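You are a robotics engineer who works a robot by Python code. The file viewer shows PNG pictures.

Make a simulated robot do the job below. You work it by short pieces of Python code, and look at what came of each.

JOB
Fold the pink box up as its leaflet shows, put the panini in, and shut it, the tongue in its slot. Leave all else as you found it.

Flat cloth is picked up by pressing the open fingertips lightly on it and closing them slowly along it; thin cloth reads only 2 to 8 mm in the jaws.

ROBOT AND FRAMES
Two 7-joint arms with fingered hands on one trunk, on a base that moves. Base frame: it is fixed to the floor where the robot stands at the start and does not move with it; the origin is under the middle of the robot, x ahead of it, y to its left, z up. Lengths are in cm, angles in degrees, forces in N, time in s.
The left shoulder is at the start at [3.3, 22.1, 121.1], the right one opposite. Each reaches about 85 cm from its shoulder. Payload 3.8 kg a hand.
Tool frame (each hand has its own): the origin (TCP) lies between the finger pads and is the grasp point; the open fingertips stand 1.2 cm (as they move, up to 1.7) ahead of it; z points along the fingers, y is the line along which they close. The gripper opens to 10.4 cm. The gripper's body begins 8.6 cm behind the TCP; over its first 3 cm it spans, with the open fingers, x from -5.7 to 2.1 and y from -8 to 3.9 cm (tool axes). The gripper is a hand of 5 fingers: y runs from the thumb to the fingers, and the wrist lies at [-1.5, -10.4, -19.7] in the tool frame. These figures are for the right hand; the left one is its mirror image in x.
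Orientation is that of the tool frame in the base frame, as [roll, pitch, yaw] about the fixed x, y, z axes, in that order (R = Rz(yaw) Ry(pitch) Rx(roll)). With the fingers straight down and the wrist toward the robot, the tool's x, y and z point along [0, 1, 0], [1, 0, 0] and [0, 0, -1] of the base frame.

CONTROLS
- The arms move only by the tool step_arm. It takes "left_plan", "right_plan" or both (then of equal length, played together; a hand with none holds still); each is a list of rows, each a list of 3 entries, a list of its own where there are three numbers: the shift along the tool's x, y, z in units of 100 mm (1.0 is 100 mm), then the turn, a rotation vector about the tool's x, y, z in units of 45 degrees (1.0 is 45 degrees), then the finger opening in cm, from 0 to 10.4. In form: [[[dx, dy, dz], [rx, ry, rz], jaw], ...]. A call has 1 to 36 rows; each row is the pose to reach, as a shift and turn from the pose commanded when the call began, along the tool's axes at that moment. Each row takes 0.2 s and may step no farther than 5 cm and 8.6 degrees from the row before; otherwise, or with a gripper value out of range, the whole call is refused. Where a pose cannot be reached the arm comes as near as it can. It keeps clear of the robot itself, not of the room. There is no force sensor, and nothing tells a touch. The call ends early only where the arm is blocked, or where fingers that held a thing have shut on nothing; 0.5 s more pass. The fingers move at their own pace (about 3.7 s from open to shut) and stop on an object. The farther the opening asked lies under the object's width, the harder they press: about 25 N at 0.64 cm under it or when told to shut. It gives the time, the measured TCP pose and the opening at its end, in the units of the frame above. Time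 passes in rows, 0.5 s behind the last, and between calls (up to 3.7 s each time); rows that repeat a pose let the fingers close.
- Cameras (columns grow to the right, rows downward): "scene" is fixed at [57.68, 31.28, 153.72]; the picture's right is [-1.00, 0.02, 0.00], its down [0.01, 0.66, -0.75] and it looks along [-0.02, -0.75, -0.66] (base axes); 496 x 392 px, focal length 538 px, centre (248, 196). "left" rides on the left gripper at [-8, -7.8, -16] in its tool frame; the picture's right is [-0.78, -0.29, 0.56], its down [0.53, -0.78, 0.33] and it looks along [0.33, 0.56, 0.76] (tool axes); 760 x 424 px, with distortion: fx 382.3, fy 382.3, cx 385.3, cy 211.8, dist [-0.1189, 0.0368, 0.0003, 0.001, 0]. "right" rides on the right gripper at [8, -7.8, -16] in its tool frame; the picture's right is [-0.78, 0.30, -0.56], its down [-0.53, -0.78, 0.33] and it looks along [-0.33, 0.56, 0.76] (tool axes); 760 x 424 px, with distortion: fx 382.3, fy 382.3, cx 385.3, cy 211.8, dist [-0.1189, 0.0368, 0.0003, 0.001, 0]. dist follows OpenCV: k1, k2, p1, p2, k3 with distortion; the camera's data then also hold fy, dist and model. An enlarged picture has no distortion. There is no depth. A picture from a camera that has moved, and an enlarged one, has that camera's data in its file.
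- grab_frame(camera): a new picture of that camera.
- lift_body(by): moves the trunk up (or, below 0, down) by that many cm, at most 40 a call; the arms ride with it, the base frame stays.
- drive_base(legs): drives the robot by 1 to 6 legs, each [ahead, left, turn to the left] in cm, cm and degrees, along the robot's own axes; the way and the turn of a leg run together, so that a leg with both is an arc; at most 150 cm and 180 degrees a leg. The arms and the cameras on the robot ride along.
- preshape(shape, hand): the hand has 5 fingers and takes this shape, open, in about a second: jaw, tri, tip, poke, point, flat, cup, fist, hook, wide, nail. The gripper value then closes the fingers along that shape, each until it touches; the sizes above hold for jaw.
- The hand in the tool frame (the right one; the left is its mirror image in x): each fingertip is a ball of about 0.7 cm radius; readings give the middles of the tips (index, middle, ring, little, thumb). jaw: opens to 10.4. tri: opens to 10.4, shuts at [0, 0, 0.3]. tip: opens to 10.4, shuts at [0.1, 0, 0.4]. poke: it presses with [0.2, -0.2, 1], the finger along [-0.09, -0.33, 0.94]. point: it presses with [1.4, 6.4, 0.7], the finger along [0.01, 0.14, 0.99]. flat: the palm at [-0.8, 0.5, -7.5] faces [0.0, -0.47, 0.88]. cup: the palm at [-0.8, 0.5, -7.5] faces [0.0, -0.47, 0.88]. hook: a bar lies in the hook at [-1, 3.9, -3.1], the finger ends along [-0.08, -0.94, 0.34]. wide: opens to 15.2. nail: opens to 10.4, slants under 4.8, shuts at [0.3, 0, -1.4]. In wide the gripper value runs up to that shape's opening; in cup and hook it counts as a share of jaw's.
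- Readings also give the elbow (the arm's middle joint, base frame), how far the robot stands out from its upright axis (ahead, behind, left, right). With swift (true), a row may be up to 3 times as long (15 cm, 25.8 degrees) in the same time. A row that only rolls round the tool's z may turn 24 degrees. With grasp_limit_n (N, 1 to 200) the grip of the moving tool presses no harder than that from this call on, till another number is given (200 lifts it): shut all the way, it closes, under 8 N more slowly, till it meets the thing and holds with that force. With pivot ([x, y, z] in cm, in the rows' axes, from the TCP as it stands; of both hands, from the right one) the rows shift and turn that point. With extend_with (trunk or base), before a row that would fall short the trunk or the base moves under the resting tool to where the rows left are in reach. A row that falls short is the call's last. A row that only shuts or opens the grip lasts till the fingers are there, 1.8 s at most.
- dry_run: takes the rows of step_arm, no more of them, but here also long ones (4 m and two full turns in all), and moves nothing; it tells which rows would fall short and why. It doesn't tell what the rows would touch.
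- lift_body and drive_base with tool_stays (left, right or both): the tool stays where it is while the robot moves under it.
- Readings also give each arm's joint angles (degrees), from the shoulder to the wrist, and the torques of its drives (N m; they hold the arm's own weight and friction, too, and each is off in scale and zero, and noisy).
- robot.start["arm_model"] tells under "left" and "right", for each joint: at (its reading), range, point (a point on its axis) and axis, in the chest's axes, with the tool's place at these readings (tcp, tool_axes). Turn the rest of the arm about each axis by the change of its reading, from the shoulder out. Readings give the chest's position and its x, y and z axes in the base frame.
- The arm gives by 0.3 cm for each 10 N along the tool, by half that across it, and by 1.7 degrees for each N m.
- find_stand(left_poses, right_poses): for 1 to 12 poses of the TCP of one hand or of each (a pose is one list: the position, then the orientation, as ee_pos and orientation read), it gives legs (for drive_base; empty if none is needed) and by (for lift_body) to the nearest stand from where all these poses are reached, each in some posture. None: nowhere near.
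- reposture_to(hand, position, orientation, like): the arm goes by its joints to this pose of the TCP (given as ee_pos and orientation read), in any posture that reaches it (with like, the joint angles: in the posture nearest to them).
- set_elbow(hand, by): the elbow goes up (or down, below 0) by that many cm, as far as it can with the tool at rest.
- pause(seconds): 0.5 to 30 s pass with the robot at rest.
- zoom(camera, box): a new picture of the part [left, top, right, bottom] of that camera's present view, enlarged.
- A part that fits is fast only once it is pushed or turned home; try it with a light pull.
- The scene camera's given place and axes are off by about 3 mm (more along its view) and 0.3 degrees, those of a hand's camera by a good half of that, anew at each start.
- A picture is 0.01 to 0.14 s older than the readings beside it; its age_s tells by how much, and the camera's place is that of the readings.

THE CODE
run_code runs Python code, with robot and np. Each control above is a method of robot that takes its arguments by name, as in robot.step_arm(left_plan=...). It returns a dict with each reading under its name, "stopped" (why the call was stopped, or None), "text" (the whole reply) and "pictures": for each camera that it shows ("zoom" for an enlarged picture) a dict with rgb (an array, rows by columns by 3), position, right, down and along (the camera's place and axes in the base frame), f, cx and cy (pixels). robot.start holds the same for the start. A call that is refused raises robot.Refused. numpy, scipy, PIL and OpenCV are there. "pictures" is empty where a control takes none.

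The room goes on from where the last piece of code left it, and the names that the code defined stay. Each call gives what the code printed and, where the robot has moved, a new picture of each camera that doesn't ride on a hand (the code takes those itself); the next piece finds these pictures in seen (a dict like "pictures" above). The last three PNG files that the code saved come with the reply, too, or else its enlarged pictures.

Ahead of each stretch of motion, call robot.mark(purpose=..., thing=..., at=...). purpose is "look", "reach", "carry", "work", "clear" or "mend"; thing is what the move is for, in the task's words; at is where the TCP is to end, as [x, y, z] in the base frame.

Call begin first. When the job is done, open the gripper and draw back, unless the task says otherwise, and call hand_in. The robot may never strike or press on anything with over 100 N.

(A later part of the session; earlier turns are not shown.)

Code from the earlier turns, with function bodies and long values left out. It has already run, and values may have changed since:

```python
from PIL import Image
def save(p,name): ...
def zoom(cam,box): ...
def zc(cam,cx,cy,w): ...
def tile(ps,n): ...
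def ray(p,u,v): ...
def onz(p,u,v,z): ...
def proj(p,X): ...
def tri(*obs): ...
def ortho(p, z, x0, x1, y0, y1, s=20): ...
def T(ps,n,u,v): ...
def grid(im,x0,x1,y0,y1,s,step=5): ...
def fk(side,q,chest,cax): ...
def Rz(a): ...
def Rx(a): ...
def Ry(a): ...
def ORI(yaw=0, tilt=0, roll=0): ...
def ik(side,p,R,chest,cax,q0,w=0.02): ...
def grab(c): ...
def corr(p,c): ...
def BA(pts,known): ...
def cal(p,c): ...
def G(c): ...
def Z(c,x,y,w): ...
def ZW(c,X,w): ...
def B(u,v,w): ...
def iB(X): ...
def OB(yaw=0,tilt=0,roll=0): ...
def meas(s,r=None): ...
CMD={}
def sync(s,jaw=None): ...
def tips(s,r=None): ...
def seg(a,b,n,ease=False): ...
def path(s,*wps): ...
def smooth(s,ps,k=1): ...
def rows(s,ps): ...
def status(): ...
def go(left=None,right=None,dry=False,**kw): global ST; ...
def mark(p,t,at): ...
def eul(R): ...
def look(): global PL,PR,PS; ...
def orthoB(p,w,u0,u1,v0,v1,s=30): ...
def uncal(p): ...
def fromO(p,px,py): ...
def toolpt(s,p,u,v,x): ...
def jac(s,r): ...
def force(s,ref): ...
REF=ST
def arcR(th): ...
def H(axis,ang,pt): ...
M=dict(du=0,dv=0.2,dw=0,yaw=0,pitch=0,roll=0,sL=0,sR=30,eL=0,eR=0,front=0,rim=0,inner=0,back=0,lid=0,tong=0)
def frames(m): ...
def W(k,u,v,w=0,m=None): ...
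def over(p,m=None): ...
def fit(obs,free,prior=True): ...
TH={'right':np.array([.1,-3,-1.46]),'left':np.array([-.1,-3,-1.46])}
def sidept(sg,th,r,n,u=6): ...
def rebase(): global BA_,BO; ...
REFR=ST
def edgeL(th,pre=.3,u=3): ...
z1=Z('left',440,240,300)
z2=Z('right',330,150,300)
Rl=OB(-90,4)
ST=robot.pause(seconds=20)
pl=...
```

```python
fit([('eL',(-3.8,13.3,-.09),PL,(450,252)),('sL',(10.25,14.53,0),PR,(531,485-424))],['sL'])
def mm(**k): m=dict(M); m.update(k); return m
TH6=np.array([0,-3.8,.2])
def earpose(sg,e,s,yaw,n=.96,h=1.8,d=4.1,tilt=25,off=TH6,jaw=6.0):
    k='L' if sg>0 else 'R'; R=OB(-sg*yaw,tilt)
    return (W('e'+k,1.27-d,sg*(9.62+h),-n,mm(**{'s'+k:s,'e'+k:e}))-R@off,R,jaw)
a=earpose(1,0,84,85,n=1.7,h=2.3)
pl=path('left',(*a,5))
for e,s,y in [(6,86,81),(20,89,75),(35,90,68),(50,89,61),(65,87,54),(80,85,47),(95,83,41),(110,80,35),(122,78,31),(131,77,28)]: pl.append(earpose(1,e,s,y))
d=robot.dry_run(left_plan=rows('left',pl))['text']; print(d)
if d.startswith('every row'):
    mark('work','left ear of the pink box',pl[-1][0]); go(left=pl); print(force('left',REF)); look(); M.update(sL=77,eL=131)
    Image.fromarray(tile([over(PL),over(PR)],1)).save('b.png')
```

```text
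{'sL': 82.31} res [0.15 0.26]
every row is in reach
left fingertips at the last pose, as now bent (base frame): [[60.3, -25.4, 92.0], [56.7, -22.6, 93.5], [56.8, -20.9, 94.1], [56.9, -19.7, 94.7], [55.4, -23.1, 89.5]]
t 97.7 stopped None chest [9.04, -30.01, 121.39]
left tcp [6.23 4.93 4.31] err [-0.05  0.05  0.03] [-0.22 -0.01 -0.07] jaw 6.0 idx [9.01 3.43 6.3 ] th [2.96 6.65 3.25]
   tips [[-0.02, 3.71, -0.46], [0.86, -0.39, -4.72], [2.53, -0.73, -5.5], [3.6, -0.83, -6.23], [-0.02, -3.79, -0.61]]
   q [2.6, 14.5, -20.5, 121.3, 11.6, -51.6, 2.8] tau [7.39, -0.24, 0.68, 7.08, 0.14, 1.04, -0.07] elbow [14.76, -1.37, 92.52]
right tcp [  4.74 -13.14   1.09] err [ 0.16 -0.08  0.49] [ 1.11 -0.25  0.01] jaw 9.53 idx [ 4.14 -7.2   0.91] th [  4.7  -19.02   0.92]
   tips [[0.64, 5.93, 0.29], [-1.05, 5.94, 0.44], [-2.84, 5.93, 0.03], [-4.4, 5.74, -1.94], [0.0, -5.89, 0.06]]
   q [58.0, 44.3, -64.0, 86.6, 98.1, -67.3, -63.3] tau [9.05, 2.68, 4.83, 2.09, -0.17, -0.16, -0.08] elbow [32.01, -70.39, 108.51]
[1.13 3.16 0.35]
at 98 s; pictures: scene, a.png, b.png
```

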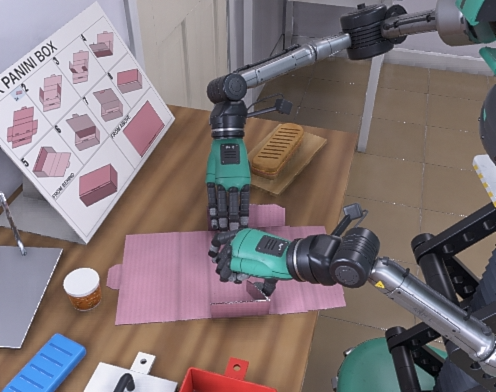

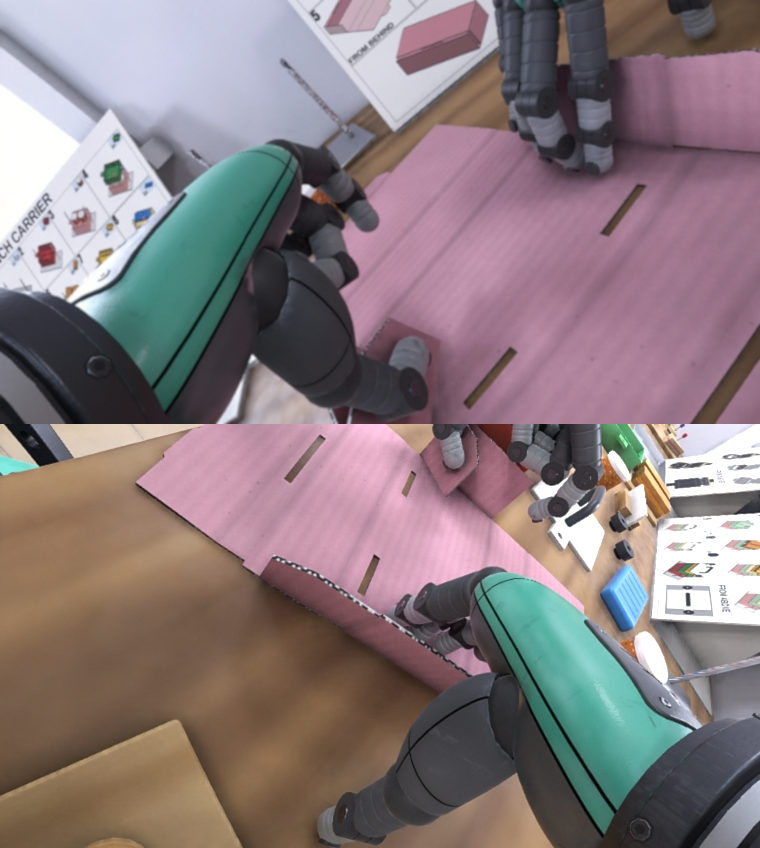

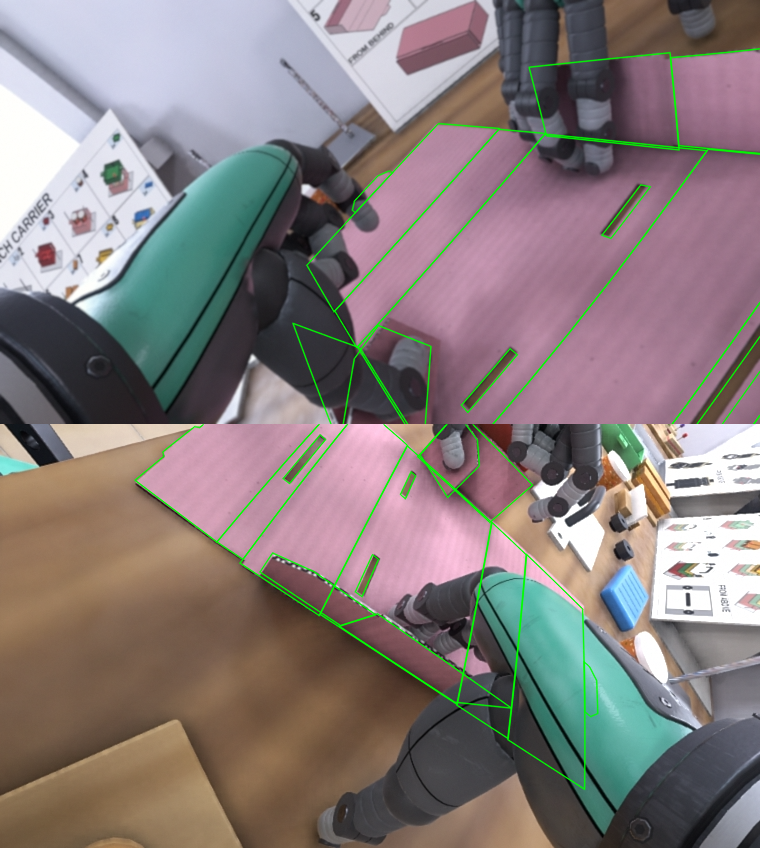

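```python
TH6=np.array([0,-3.79,-.61]); REFL=ST
pl=[earpose(1,e,s,28,h=2.2,off=TH6) for e,s in [(134,77),(140,76),(143,76)]]
mark('work','left ear of the pink box',pl[-1][0]); go(left=pl); print(force('left',REFL))
ST=robot.pause(seconds=6); print(force('left',REFL)); look(); M.update(sL=77,eL=138)
z1=Z('right',470,50,170); z2=Z('scene',245,297,90)
Image.fromarray(tile([z1,over(z1)],1)).save('b.png'); Image.fromarray(tile([z2,over(z2)],2)).save('c.png')
```

```text
t 99.3 stopped None chest [9.03, -29.98, 121.39]
left tcp [7.21 5.39 3.91] err [-0.07  0.04  0.05] [-0.13 -0.05 -0.17] jaw 5.98 idx [9.99 3.88 5.9 ] th [3.95 7.11 2.85]
   tips [[-0.02, 3.71, -0.46], [0.86, -0.39, -4.72], [2.53, -0.73, -5.5], [3.6, -0.83, -6.23], [-0.02, -3.79, -0.61]]
   q [3.9, 14.9, -20.2, 119.2, 12.9, -50.6, 2.2] tau [7.15, 0.7, 1.67, 7.2, 0.23, 1.26, -0.08] elbow [15.62, -1.24, 92.6]
right tcp [  4.73 -13.1    1.11] err [ 0.15 -0.05  0.51] [ 1.11 -0.25  0.11] jaw 9.53 idx [ 4.12 -7.17  0.93] th [  4.7  -18.99   0.94]
   tips [[0.64, 5.93, 0.29], [-1.05, 5.94, 0.44], [-2.84, 5.93, 0.03], [-4.4, 5.74, -1.94], [0.0, -5.89, 0.06]]
   q [58.0, 44.3, -64.0, 86.6, 98.2, -67.3, -63.4] tau [9.21, 2.45, 4.74, 1.8, -0.29, -0.16, -0.04] elbow [32.01, -70.39, 108.51]
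[ 0.04 -0.81 -0.81]
[-0.14 -0.75 -0.77]
at 106 s; pictures: scene, a.png, b.png, c.png
```

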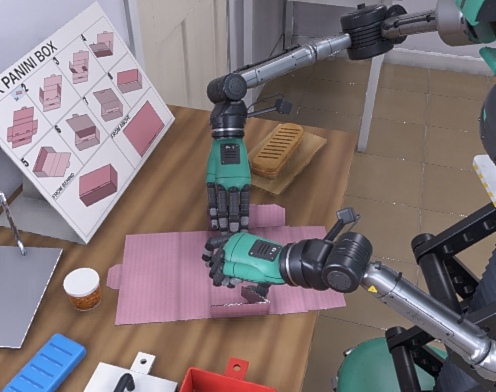

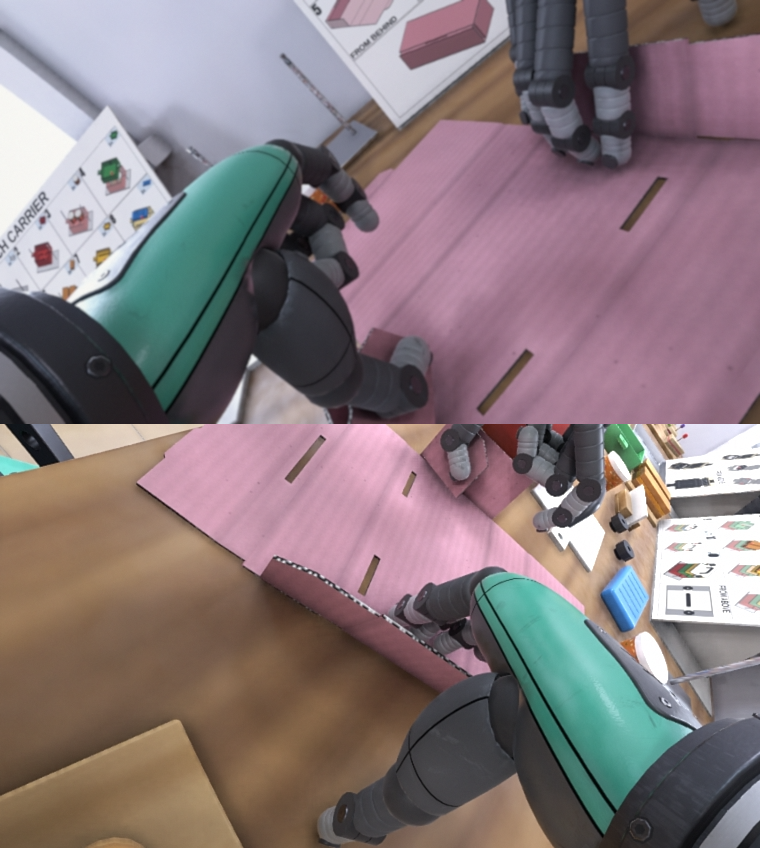

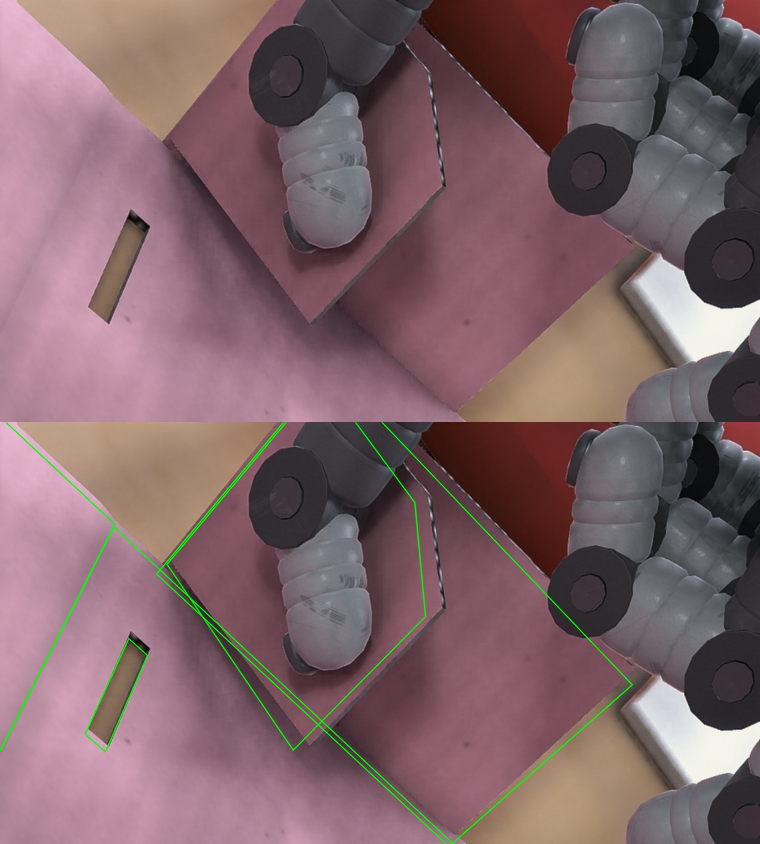

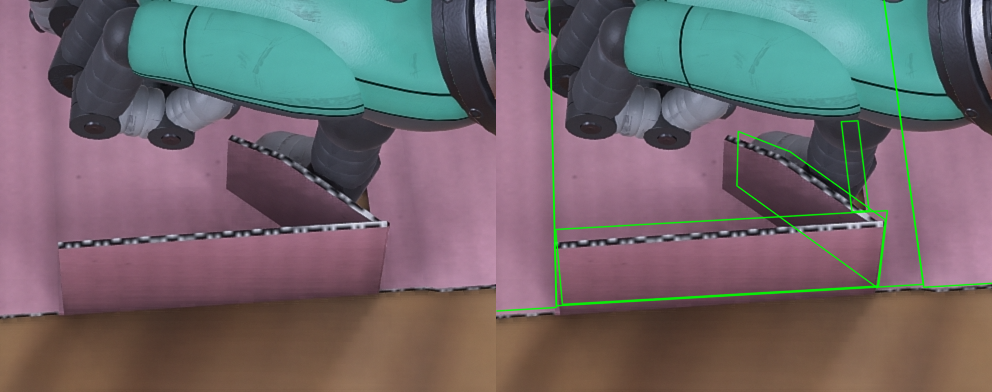

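```python
pl=[earpose(1,e,s,y,h=h,off=TH6,tilt=t) for e,s,y,h,t in [(132,77,30,2.3,25),(113,80,34,2.5,25),(93,82,39,2.8,24),(74,82,45,3.4,22),(66,82,52,5,19)]]
pl+=seg(pl[-1],(B(8.3,13.0,7.0),OB(-90),8),7,True)
mark('reach','base of the pink box',B(8.3,13.0,1.0)); go(left=pl)
ST=robot.preshape(shape='jaw',hand='left'); CMD['left']=(*CMD['left'][:2],10.4)
go(left=path('left',(B(8.3,13.0,1.7),None,None,4,1))); REFL=ST
go(left=path('left',(B(8.3,13.0,0.55),None,None,4)))
print(force('left',REFL)); look(); M.update(sL=82,eL=80)
Image.fromarray(tile([over(PL),over(PR)],1)).save('b.png')
```

```text
t 109.4 stopped None chest [9.0, -29.94, 121.23]
left tcp [ 8.17 13.1   7.03] err [-0.13  0.1   0.03] [ 0.1   0.01 -0.17] jaw 8.11 idx [8.31 8.48 6.6 ] th [ 8.08 17.93  6.82]
   tips [[0.15, 4.62, 0.42], [0.86, -0.39, -4.72], [2.53, -0.73, -5.5], [3.6, -0.83, -6.23], [-0.11, -4.83, 0.22]]
   q [44.9, 32.6, -31.3, 88.1, 78.1, -88.7, -55.9] tau [13.82, 3.1, 5.57, 5.11, 0.87, 0.44, -0.02] elbow [31.88, 6.74, 103.51]
right tcp [  4.76 -12.92   1.11] err [0.17 0.14 0.51] [ 1.11 -0.15  0.01] jaw 9.53 idx [ 4.16 -6.98  0.93] th [  4.72 -18.8    0.94]
   tips [[0.64, 5.93, 0.29], [-1.15, 6.0, 0.4], [-2.84, 5.93, 0.03], [-4.4, 5.74, -1.94], [0.0, -5.89, 0.06]]
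   q [58.0, 44.3, -64.0, 86.7, 98.2, -67.2, -63.3] tau [8.96, 3.01, 4.34, 1.6, -0.47, -0.58, -0.02] elbow [32.15, -70.63, 108.43]
t 111.8 stopped None chest [9.01, -29.94, 121.23]
left tcp [ 8.08 13.02  1.77] err [-0.22  0.01  0.07] [ 0.1   0.01 -0.07] jaw 9.7 idx [7.47 7.16 1.45] th [ 8.03 18.9   1.57]
   tips [[-0.6, 5.86, 0.31], [1.16, 5.9, 0.44], [2.84, 5.99, 0.04], [4.36, 5.7, -1.98], [-0.05, -5.88, 0.21]]
   q [41.2, 31.5, -32.7, 84.5, 76.0, -84.0, -60.5] tau [13.39, 3.31, 5.16, 4.73, 0.9, 0.46, -0.03] elbow [30.81, 6.25, 101.9]
right tcp [  4.75 -12.88   1.1 ] err [0.16 0.18 0.5 ] [ 1.01 -0.26 -0.09] jaw 9.53 idx [ 4.16 -6.94  0.91] th [  4.71 -18.76   0.94]
   tips [[0.64, 5.93, 0.29], [-1.1, 5.9, 0.35], [-2.84, 5.93, 0.03], [-4.4, 5.74, -1.94], [0.0, -5.89, 0.06]]
   q [58.0, 44.2, -64.0, 86.7, 98.2, -67.2, -63.3] tau [8.97, 3.72, 4.59, 1.41, -0.57, -0.67, -0.05] elbow [32.15, -70.63, 108.43]
t 113.1 stopped None chest [8.97, -29.77, 121.34]
left tcp [ 8.12 13.09  1.08] err [-0.18  0.08  0.53] [-0.78 -0.34 -0.17] jaw 9.63 idx [7.5  7.22 0.85] th [ 8.09 18.96  0.79]
   tips [[-0.6, 5.86, 0.31], [1.02, 5.88, 0.38], [2.84, 5.99, 0.04], [4.36, 5.7, -1.98], [-0.05, -5.88, 0.21]]
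   q [40.7, 31.2, -32.6, 83.2, 76.4, -83.0, -62.2] tau [9.75, 2.98, 2.98, 3.15, 0.08, 0.31, -0.13] elbow [30.3, 5.87, 101.65]
right tcp [  4.71 -12.93   1.01] err [0.12 0.12 0.41] [ 0.91 -0.16 -0.29] jaw 9.52 idx [ 4.14 -6.99  0.81] th [  4.64 -18.82   0.86]
   tips [[0.64, 5.93, 0.29], [-1.1, 5.9, 0.35], [-2.84, 5.93, 0.03], [-4.4, 5.74, -1.94], [0.0, -5.89, 0.06]]
   q [58.0, 44.2, -64.1, 86.6, 98.0, -67.1, -63.2] tau [9.11, 4.01, 4.71, 1.67, -0.36, -0.88, -0.08] elbow [32.15, -70.63, 108.43]
[-0.67  0.92  8.12]
at 113 s; pictures: scene, a.png, b.png
```

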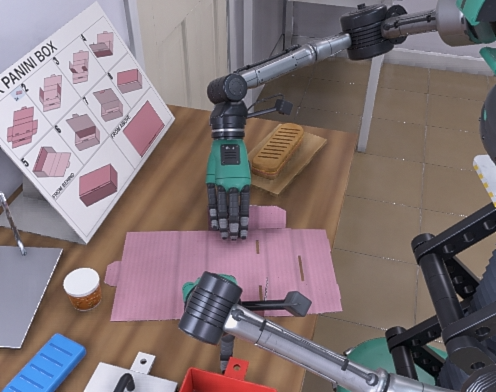

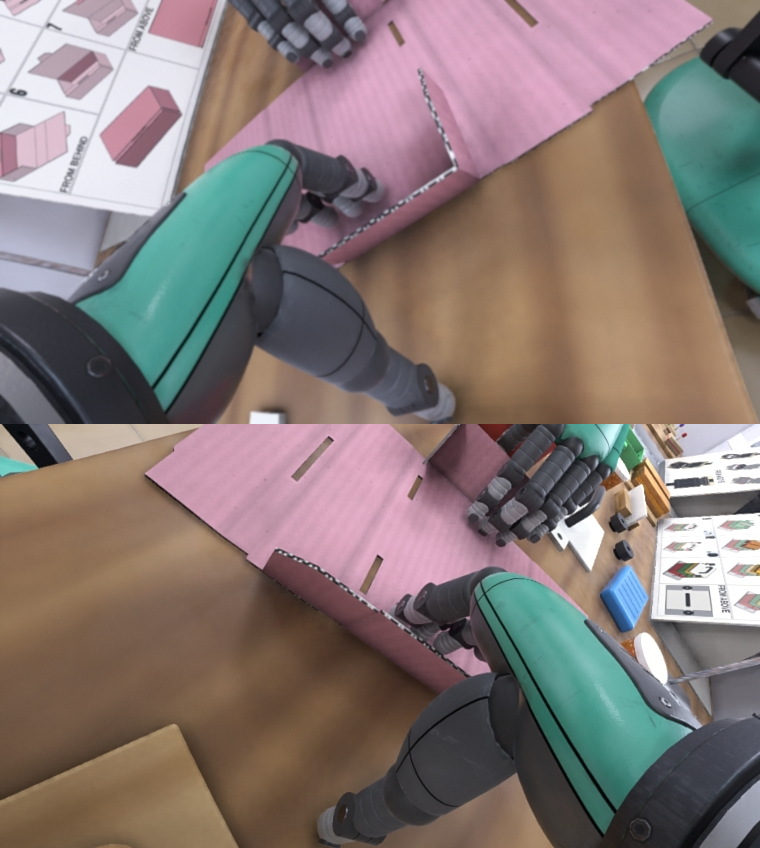

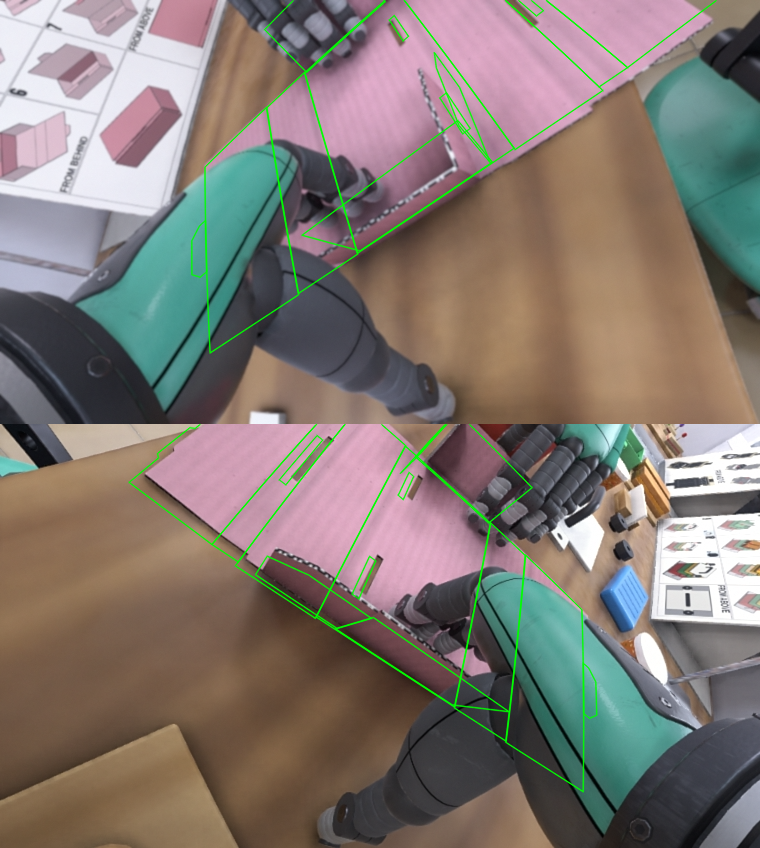

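```python
zs=Z('scene',225,275,260); z1=Z('left',400,170,300); z2=Z('right',480,60,200)
fit([('sL',(1.27,14.53,-.09),PL,(456,167)),('eL',(-3.8,13.3,-.09),PL,(419,70)),('eL',(-3.8,9.86,-.09),PR,(415,478-424)),('inner',(-11.05,9.1),PL,(712,19)),('inner',(-11.05,-9.1),PR,(145,476-424)),('eR',(-3.8,-13.3,-.09),PR,(275,550-424)),('front',(-4.85,-9.72),PR,(246,558-424)),('front',(-4.85,9.72),PL,(591,108))],['du','dv','yaw','sL','sR','eL'])
Image.fromarray(tile([z1,over(z1),z2,over(z2)],2)).save('a.png'); Image.fromarray(tile([zs,over(zs)],2)).save('b.png')
```

```text
{'du': 0.57, 'dv': 0.44, 'yaw': -2.14, 'sL': 74.01, 'sR': 72.27, 'eL': 84.32} res [0.5  0.06 0.46 0.12 0.02 0.06 0.11 0.15]
at 116 s; pictures: a.png, b.png
```

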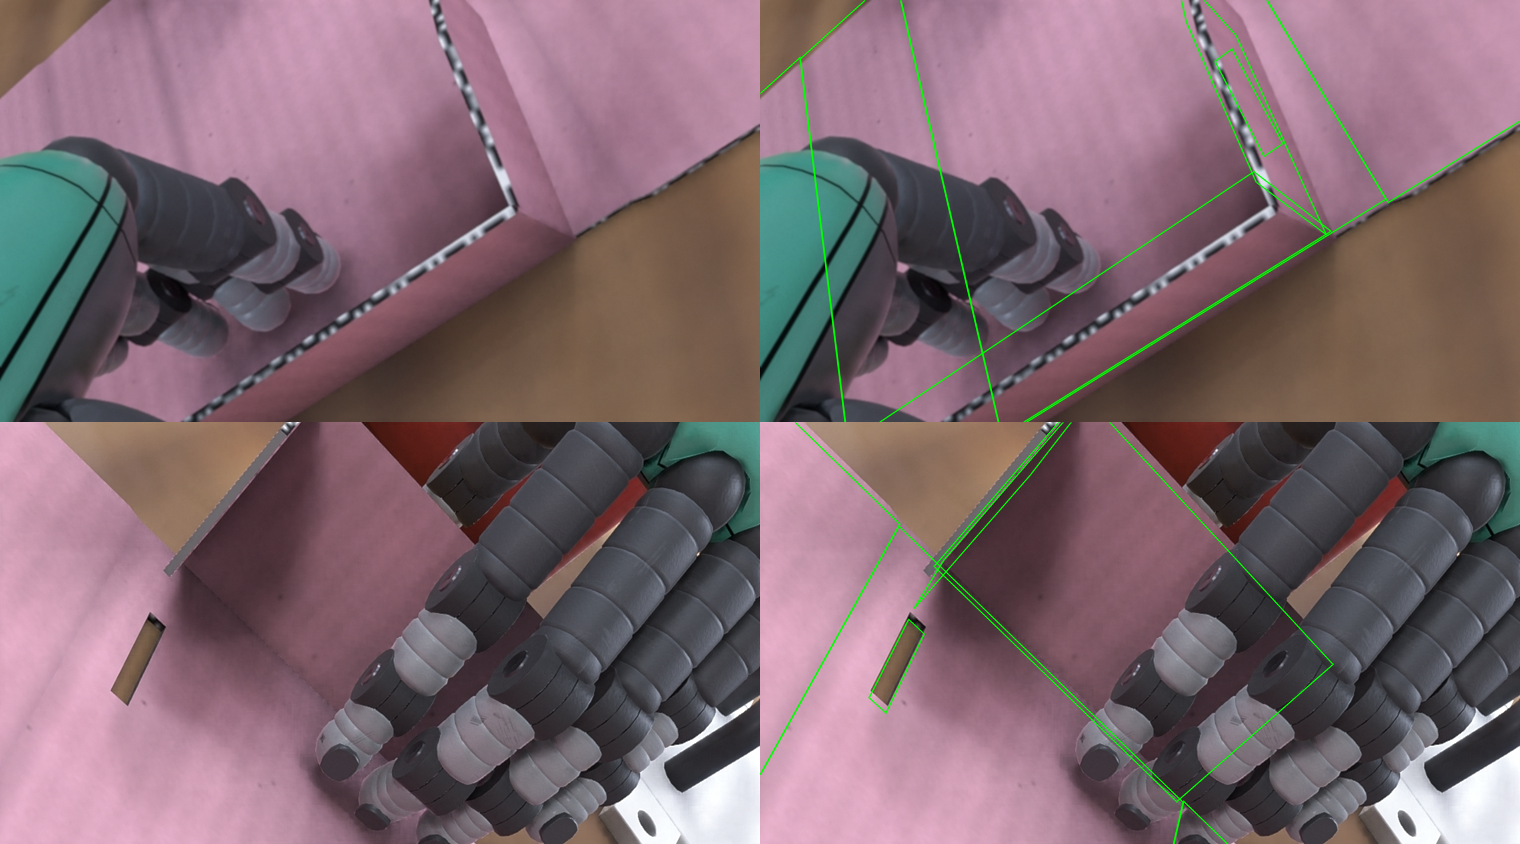

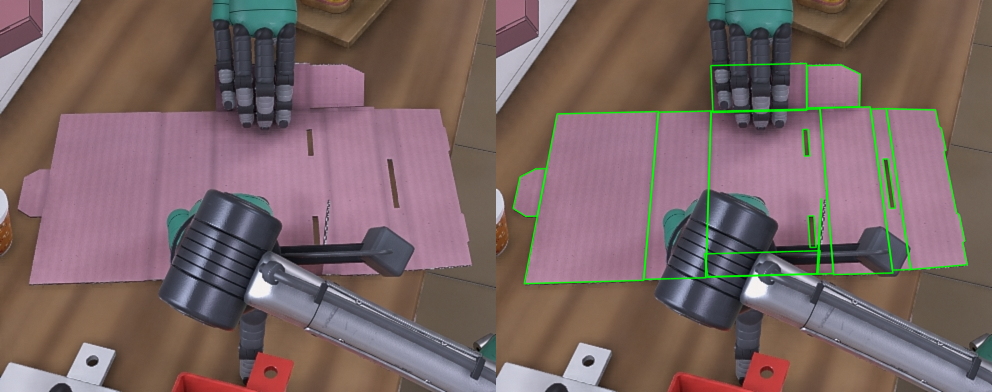

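```python
fit([('sL',(1.27,14.53,-.09),z1,(514,209)),('eL',(-3.8,13.3,-.09),PL,(419,70)),('eL',(-3.8,9.86,-.09),z2,(167,573-422)),('inner',(-11.05,9.1),PL,(712,19)),('inner',(-11.05,-9.1),PR,(145,476-424)),('lid',(25.08,9.77),zs,(29,283)),('lid',(25.08,-9.77),zs,(61,114)),('inner',(-11.05,9.1),zs,(471,263)),('inner',(-11.05,-9.1),zs,(440,109))],['du','dv','yaw','sL','eL'])
rebase()
RLp=OB(-90,0,5); print(RLp@[0,0,-1], RLp@[2.7,.8,0],RLp@[1.1,.7,.4])
```

```text
{'du': 0.57, 'dv': 0.35, 'yaw': -2.06, 'sL': 65.75, 'eL': 82.66} res [0.05 0.04 0.04 0.04 0.06 0.03 0.05 0.06 0.07]
[ 53.03 -29.25  85.18] 0.9080659686831387
[-0.09 -0.    1.  ] [ 2.7  -0.76  0.24] [ 1.14 -0.68 -0.3 ]
at 116 s; pictures: none, as the robot has not moved
```

```python
RLp=OB(-90,0,-5)
mark('reach','left side wall of the pink box',B(8.9,9.65,1.4))
pl=path('left',(B(8.0,12.6,1.6),None,9.5,2),(B(8.9,10.0,1.45),RLp,2.0,12),(B(8.9,9.62,1.45),RLp,0.6,3),(B(8.9,9.62,1.45),RLp,0,1))
go(left=pl,grasp_limit_n=20); print(force('left',REFL))
look(); M.update(sL=90)
Image.fromarray(tile([over(PL),over(PR)],1)).save('b.png')
```

```text
t 120.7 stopped None chest [9.03, -29.91, 121.33]
left tcp [8.91 9.75 1.36] err [ 0.01  0.13 -0.09] [ 0.1  -0.1   0.08] jaw 0.11 idx [7.99 9.28 1.13] th [ 8.78 10.38  1.22]
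   tips [[-0.9, 0.46, 0.31], [0.97, 0.61, 0.25], [2.67, 0.16, 0.06], [4.26, 0.35, -1.23], [-0.12, -0.63, 0.15]]
   q [48.6, 23.5, -36.1, 71.7, 75.7, -87.1, -61.9] tau [14.99, 1.24, 4.64, 5.97, 1.17, 0.26, -0.03] elbow [34.05, 2.2, 103.07]
right tcp [  4.65 -13.16   1.  ] err [0.15 0.09 0.4 ] [ 0.92 -0.36  0.01] jaw 9.52 idx [ 3.83 -7.25  0.8 ] th [  4.82 -19.05   0.85]
   tips [[0.64, 5.93, 0.29], [-1.1, 5.9, 0.35], [-2.84, 5.93, 0.03], [-4.4, 5.74, -1.94], [0.0, -5.89, 0.06]]
   q [58.0, 44.2, -64.0, 86.7, 98.2, -67.3, -63.3] tau [9.3, 3.83, 4.73, 1.44, -0.55, -0.46, -0.08] elbow [32.15, -70.63, 108.43]
[ 1.03  1.24 -1.83]
at 121 s; pictures: scene, a.png, b.png
```

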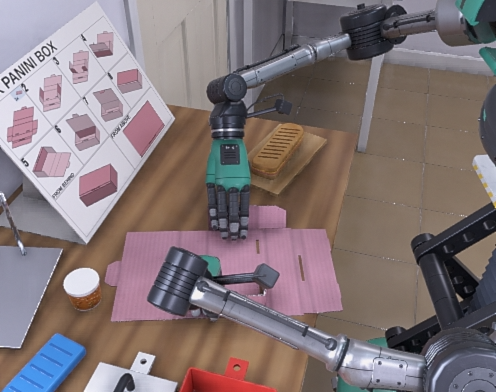

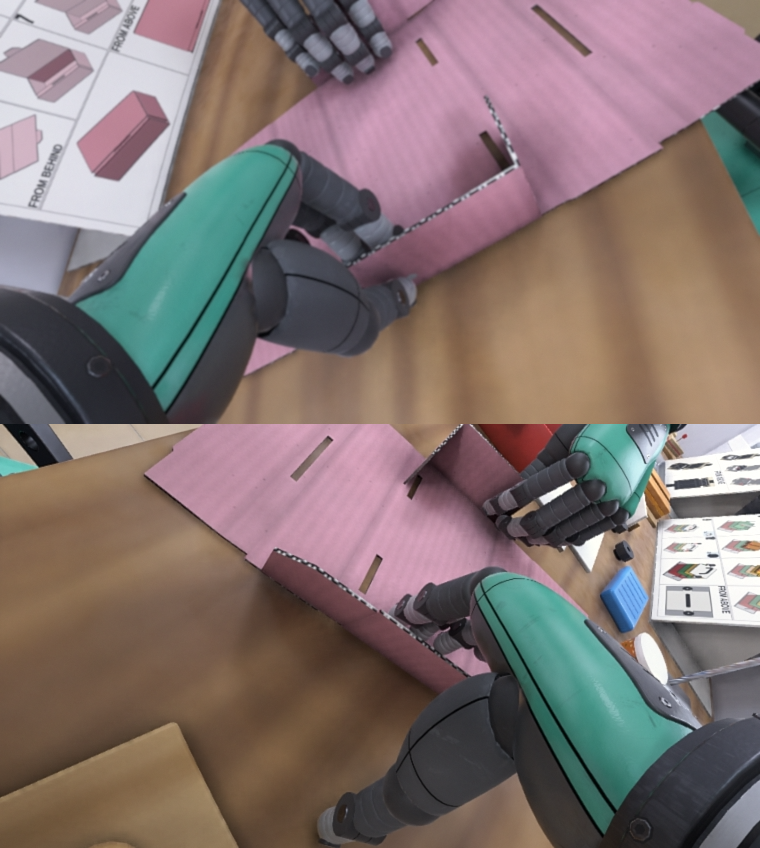

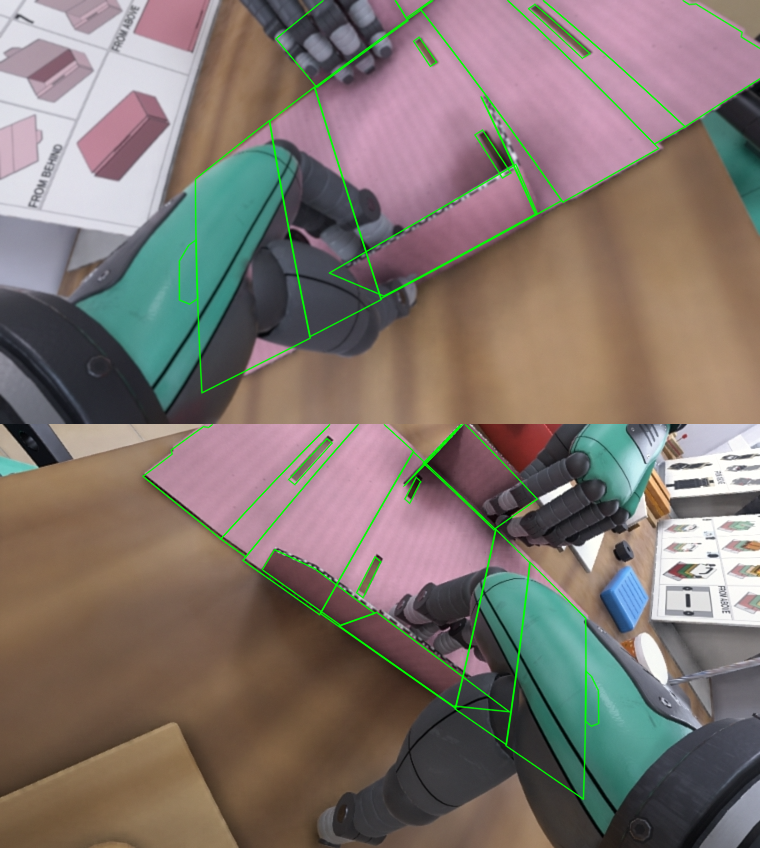

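```python
REFL=ST
TJ6=np.array([0,-3.8,.25]); Rr=OB(90,25)
pr=path('right',(B(4.6,-13.2,1.6),None,9.6,2),(sidept(-1,64,4.0,.95,u=4.5)-Rr@TJ6,Rr,6.0,7))
pr+=[(sidept(-1,*a,u=4.5)-Rr@TJ6,Rr,6.0) for a in [(76,4.0,.88),(92,4.1,.88),(108,4.1,.88),(122,4.1,.88),(132,4.1,.88),(137,4.1,.88)]]
mark('work','right side wall of the pink box',pr[-1][0])
go(left=path('left',(B(8.9,9.65,1.05),None,None,2)),right=pr); print(force('left',REFL),force('right',REFR))
look(); M.update(sR=137,sL=89)
Image.fromarray(tile([over(PL),over(PR)],1)).save('b.png')
```

```text
t 124.7 stopped None chest [9.02, -29.95, 121.35]
left tcp [8.85 9.48 1.29] err [-0.04 -0.17  0.24] [ 0.   -0.2  -0.01] jaw 0.18 idx [8.67 8.95 1.07] th [ 8.89 10.05  1.06]
   tips [[-0.17, 0.53, 0.24], [1.07, 0.58, 0.27], [2.67, 0.16, 0.06], [4.26, 0.35, -1.23], [0.05, -0.57, 0.23]]
   q [48.5, 23.3, -36.2, 71.5, 75.7, -87.0, -62.1] tau [13.39, 1.61, 3.78, 4.19, 0.53, 0.54, -0.11] elbow [34.11, 1.67, 103.18]
right tcp [ 4.73 -3.98  5.25] err [ 0.23 -0.09  0.07] [ 0.2  -0.1   0.29] jaw 6.01 idx [ 4.12 -0.4   6.48] th [ 4.75 -7.31  3.31]
   tips [[0.59, 3.77, 0.41], [-1.16, 3.76, 0.33], [-2.69, 3.79, 0.0], [-4.28, 3.96, -1.19], [0.0, -3.84, 0.34]]
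   q [50.6, 38.4, -55.7, 85.4, 113.8, -59.5, -71.4] tau [12.16, 2.34, 7.23, 4.44, 0.84, 0.45, -0.01] elbow [31.77, -68.57, 105.17]
[-1.82  0.17  4.96] [ 0.86 -2.7   0.46]
at 125 s; pictures: scene, a.png, b.png
```

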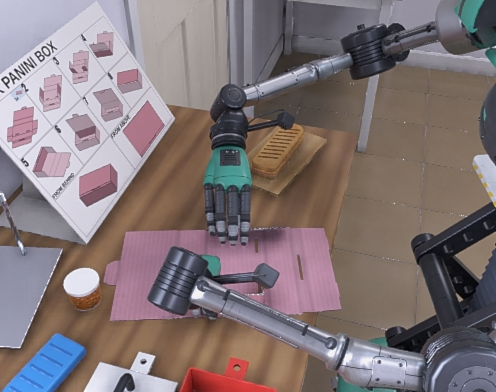

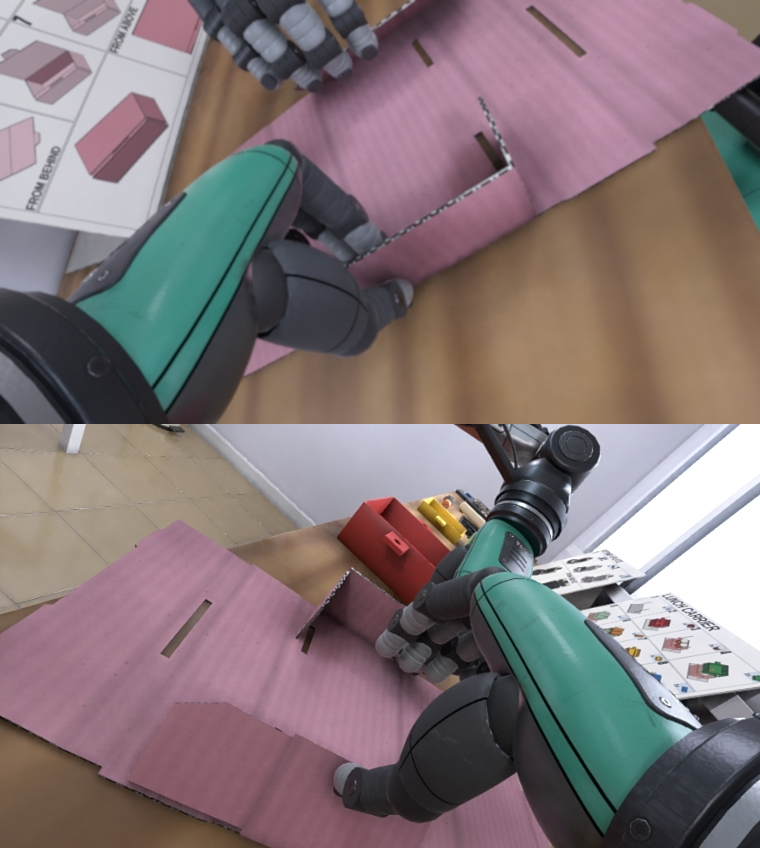

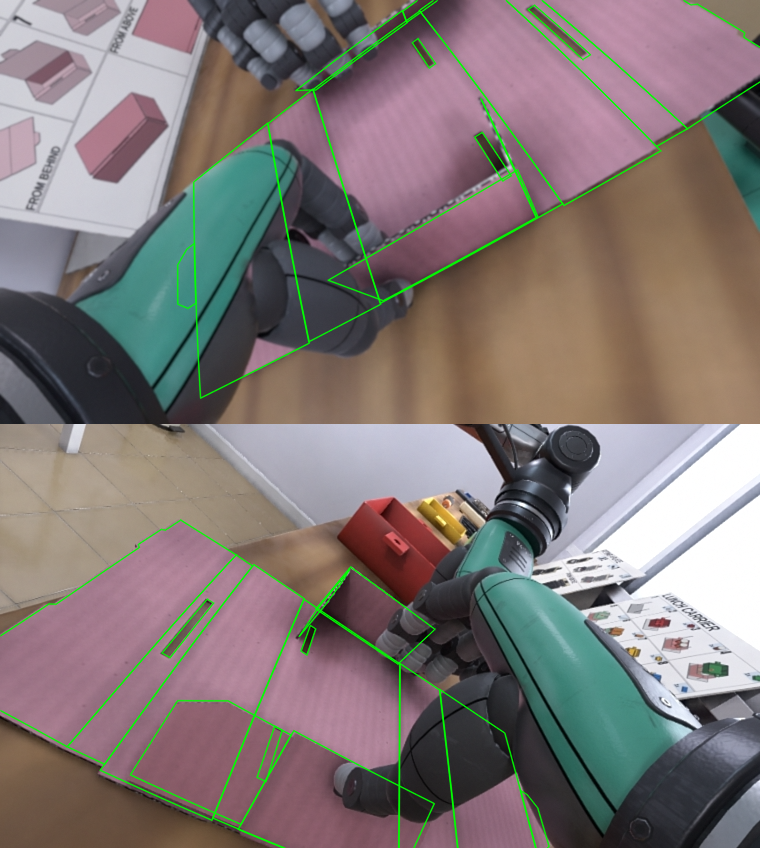

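```python
pr=[(sidept(-1,*a,u=4.5)-Rr@TJ6,Rr,6.0) for a in [(140.5,4.1,.88)]]
go(right=pr,left=path('left',(B(8.9,9.65,0.9),None,None,1))); print(force('left',REFL),force('right',REFR))
ST=robot.pause(seconds=15)
pr=[(sidept(-1,*a,u=u)-Rr@TJ6,Rr,6.0) for a,u in [((128,4.1,.88),4.5),((108,4.1,.88),4.5),((88,4,.88),4.5),((70,3.6,.95),3.6),((64,3.0,1.05),0.5)]]
pr.append(earpose(-1,0,80,85,n=1.7,h=2.3,off=TJ6))
mark('reach','right ear of the pink box',pr[-1][0]); go(right=pr); print(force('left',REFL),force('right',REFR))
look(); M.update(sR=82)
Image.fromarray(tile([over(PL),over(PR)],1)).save('b.png')
```

```text
t 125.3 stopped None chest [8.99, -29.94, 121.42]
left tcp [8.84 9.45 1.29] err [-0.05 -0.2   0.39] [ 0.   -0.2  -0.11] jaw 0.14 idx [8.65 8.92 1.07] th [ 8.88 10.02  1.06]
   tips [[-0.17, 0.53, 0.24], [1.08, 0.53, 0.29], [2.67, 0.16, 0.06], [4.26, 0.35, -1.23], [0.05, -0.57, 0.23]]
   q [48.5, 23.3, -36.2, 71.5, 75.7, -86.9, -62.2] tau [12.33, 2.27, 3.58, 3.3, 0.21, 0.29, -0.17] elbow [33.71, 2.11, 102.77]
right tcp [ 4.59 -3.71  5.08] err [ 0.09 -0.03  0.05] [ 0.2  -0.2   0.19] jaw 5.97 idx [ 3.98 -0.12  6.31] th [ 4.6  -7.04  3.14]
   tips [[0.59, 3.77, 0.41], [-1.16, 3.76, 0.33], [-2.69, 3.79, 0.0], [-4.28, 3.96, -1.19], [0.0, -3.84, 0.34]]
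   q [50.5, 38.2, -55.8, 85.3, 113.6, -59.3, -71.5] tau [12.09, 1.47, 6.85, 4.03, 0.77, 0.36, 0.01] elbow [31.65, -67.77, 105.44]
[-1.48 -1.03  6.68] [ 0.97 -3.44  1.34]
t 142.1 stopped None chest [9.13, -29.87, 121.26]
left tcp [8.89 9.5  1.29] err [-0.01 -0.15  0.39] [ 0.1  -0.2  -0.02] jaw 0.01 idx [8.24 9.04 1.06] th [ 8.92 10.07  1.06]
   tips [[-0.62, 0.46, 0.28], [1.06, 0.54, 0.23], [2.67, 0.16, 0.06], [4.26, 0.35, -1.23], [0.05, -0.57, 0.23]]
   q [48.5, 23.4, -36.1, 71.8, 75.7, -87.0, -62.0] tau [11.78, 2.54, 3.39, 3.76, 0.22, 0.36, -0.21] elbow [34.05, 2.19, 102.79]
right tcp [-2.68 -7.91  3.36] err [-0.15  0.36 -0.37] [-0.01 -0.1  -0.01] jaw 6.07 idx [-2.96 -4.28  4.58] th [ -2.96 -11.08   1.56]
   tips [[0.59, 3.77, 0.41], [-1.16, 3.76, 0.33], [-2.69, 3.79, 0.0], [-4.28, 3.96, -1.19], [0.0, -3.64, 0.29]]
   q [38.2, 55.4, -53.8, 105.4, 115.2, -48.0, -70.1] tau [9.61, 4.26, 7.26, 3.52, 0.65, 0.29, -0.02] elbow [24.43, -74.74, 106.39]
[-1.61 -0.67  7.17] [ 1.39 -0.54  1.68]
at 142 s; pictures: scene, a.png, b.png
```

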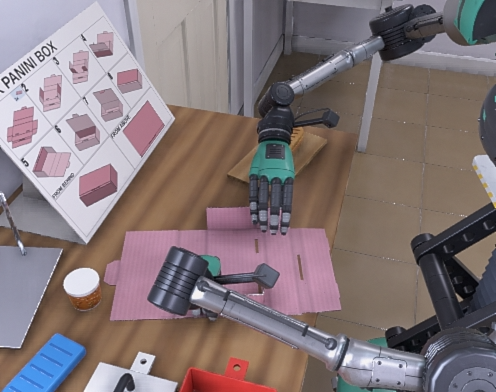

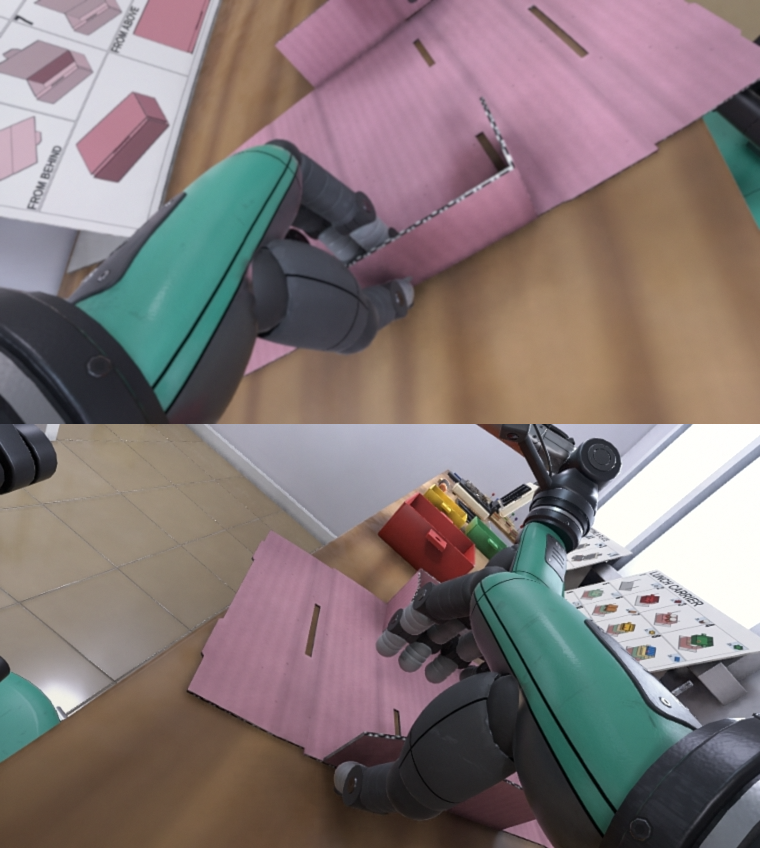

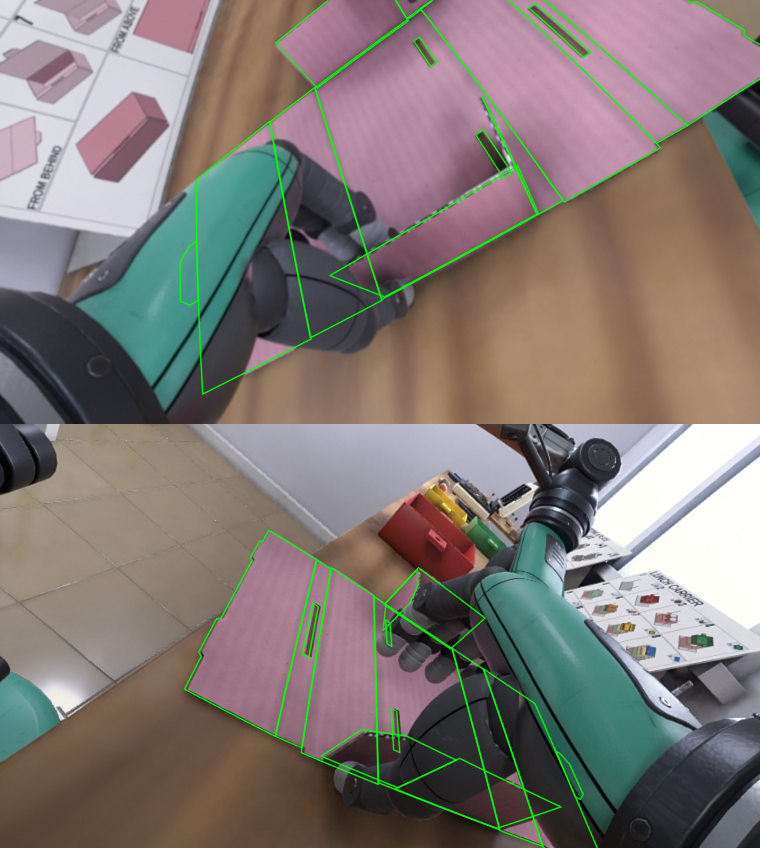

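```python
pr=[earpose(-1,e,s,y,h=2.0,off=TJ6) for e,s,y in [(6,86,81),(20,89,75),(35,90,68),(50,89,61),(65,87,54),(80,85,47),(95,83,41),(110,80,35),(124,78,31),(135,77,28),(142,76,28)]]
d=robot.dry_run(right_plan=rows('right',pr))['text']; print(d)
if d.startswith('every row'):
    mark('work','right ear of the pink box',pr[-1][0]); go(right=pr); print(force('left',REFL),force('right',REFR))
    ST=robot.pause(seconds=6); look(); M.update(sR=76,eR=140)
    Image.fromarray(tile([over(PL),over(PR)],1)).save('b.png')
```

```text
every row is in reach
right fingertips at the last pose, as now bent (base frame): [[62.8, -32.3, 90.8], [63.7, -33.8, 90.9], [64.3, -35.2, 91.2], [64.8, -36.8, 92.4], [57.2, -36.1, 87.8]]
t 144.7 stopped None chest [9.09, -29.87, 121.27]
left tcp [8.84 9.48 1.2 ] err [-0.05 -0.17  0.3 ] [ 0.1  -0.2  -0.02] jaw 0.15 idx [8.56 8.97 0.85] th [ 8.51 10.05  1.04]
   tips [[-0.25, 0.51, 0.37], [1.04, 0.52, 0.32], [2.67, 0.16, 0.06], [4.26, 0.35, -1.23], [-0.32, -0.57, 0.19]]
   q [48.4, 23.4, -36.2, 71.7, 75.7, -86.9, -62.1] tau [13.6, 1.95, 3.08, 3.7, 0.27, 0.45, -0.11] elbow [33.95, 1.99, 102.96]
right tcp [ 6.82 -5.47  4.4 ] err [-0.09 -0.05 -0.06] [ 0.18  0.1  -0.11] jaw 6.13 idx [ 9.72 -3.28  5.62] th [ 3.85 -7.    2.5 ]
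   tips [[0.59, 3.77, 0.41], [-1.16, 3.76, 0.33], [-2.69, 3.79, 0.0], [-4.28, 3.96, -1.19], [0.03, -3.83, 0.31]]
   q [23.0, 37.3, -42.1, 117.0, 14.1, -44.9, 30.1] tau [8.87, 1.79, 5.84, 5.85, -0.55, 1.0, -0.04] elbow [22.68, -68.38, 98.24]
[-1.88 -0.45  5.97] [ 2.38 -0.73 -1.91]
at 151 s; pictures: scene, a.png, b.png
```

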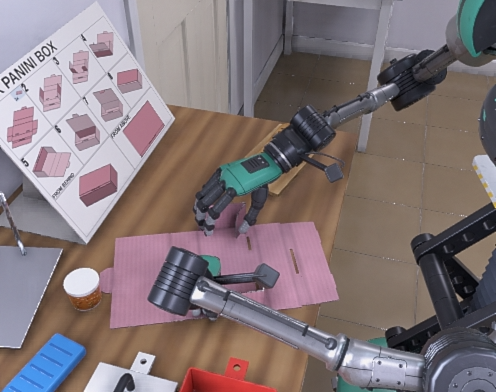

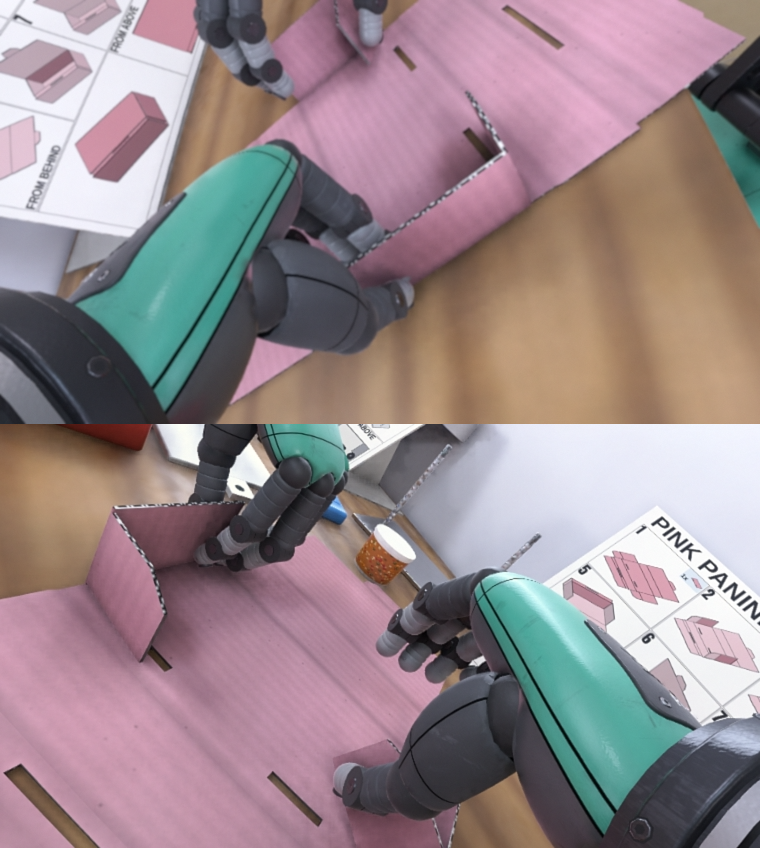

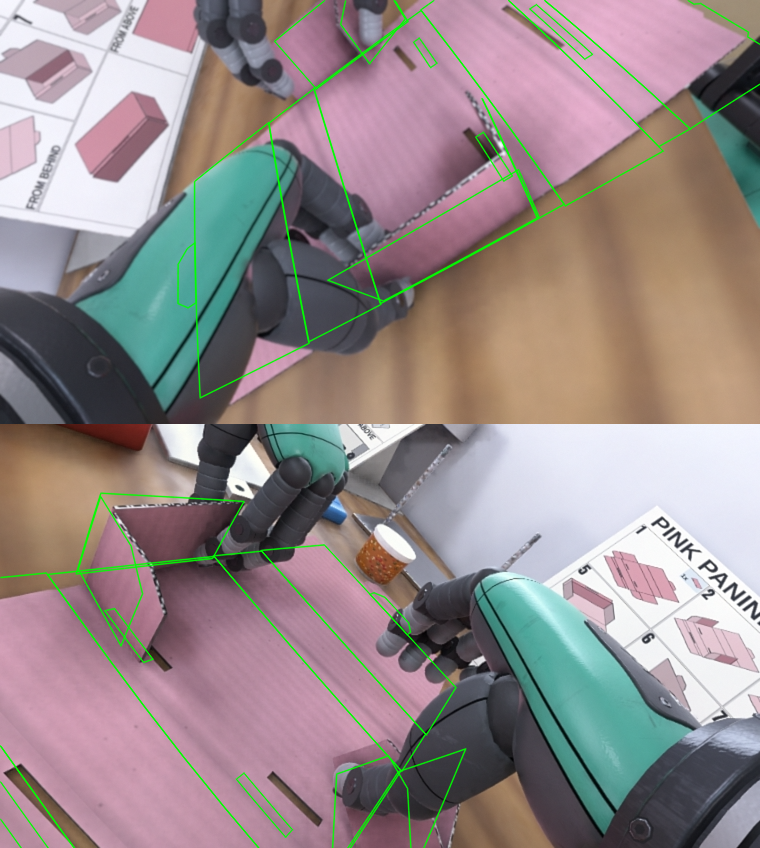

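```python
zs=Z('scene',215,275,280); z1=Z('left',370,40,200); zj=Z('right',400,150,140)
fit([('lid',(25.08,9.77),PS,(109.5,327.5)),('lid',(25.08,-9.77),PS,(116,238)),('inner',(-11.05,9.1),PS,(339,299)),('inner',(-11.05,-9.1),PS,(316,221.5)),('inner',(-11.05,9.1),PL,(746,39)),('front',(-4.85,9.72),PL,(641,128)),('sL',(1.27,14.53,-.09),PL,(505,151)),('sL',(1.27,14.53,-.09),PR,(114,508-424)),('eL',(-3.8,13.3,-.09),PL,(467,92)),('eL',(-3.8,9.86,-.09),PR,(142,660-424)),('eR',(-3.8,-9.86,-.09),PL,(367,61)),('eR',(-3.8,-13.3,-.09),PR,(388,740-424)),('eR',(-3.8,-9.86,-.09),PR,(332,758-424))],['du','dv','yaw','sL','eL','sR','eR'])
Image.fromarray(tile([z1,over(z1),zj,over(zj)],2)).save('a.png'); Image.fromarray(tile([zs,over(zs)],2)).save('b.png')
print(W('tong',27.3,1.83),W('tong',26,2.75),W('lid',25.08,5))
```

```text
{'du': 0.91, 'dv': -0.99, 'yaw': 5.5, 'sL': 91.01, 'eL': 83.4, 'sR': 73.56, 'eR': 119.09} res [0.08 0.08 0.14 0.41 0.11 0.04 0.05 0.06 0.07 0.08 0.18 0.21 0.26]
[ 80.88 -25.36  85.18] [ 79.48 -24.59  85.18] [ 78.32 -22.45  85.18]
at 151 s; pictures: a.png, b.png
```

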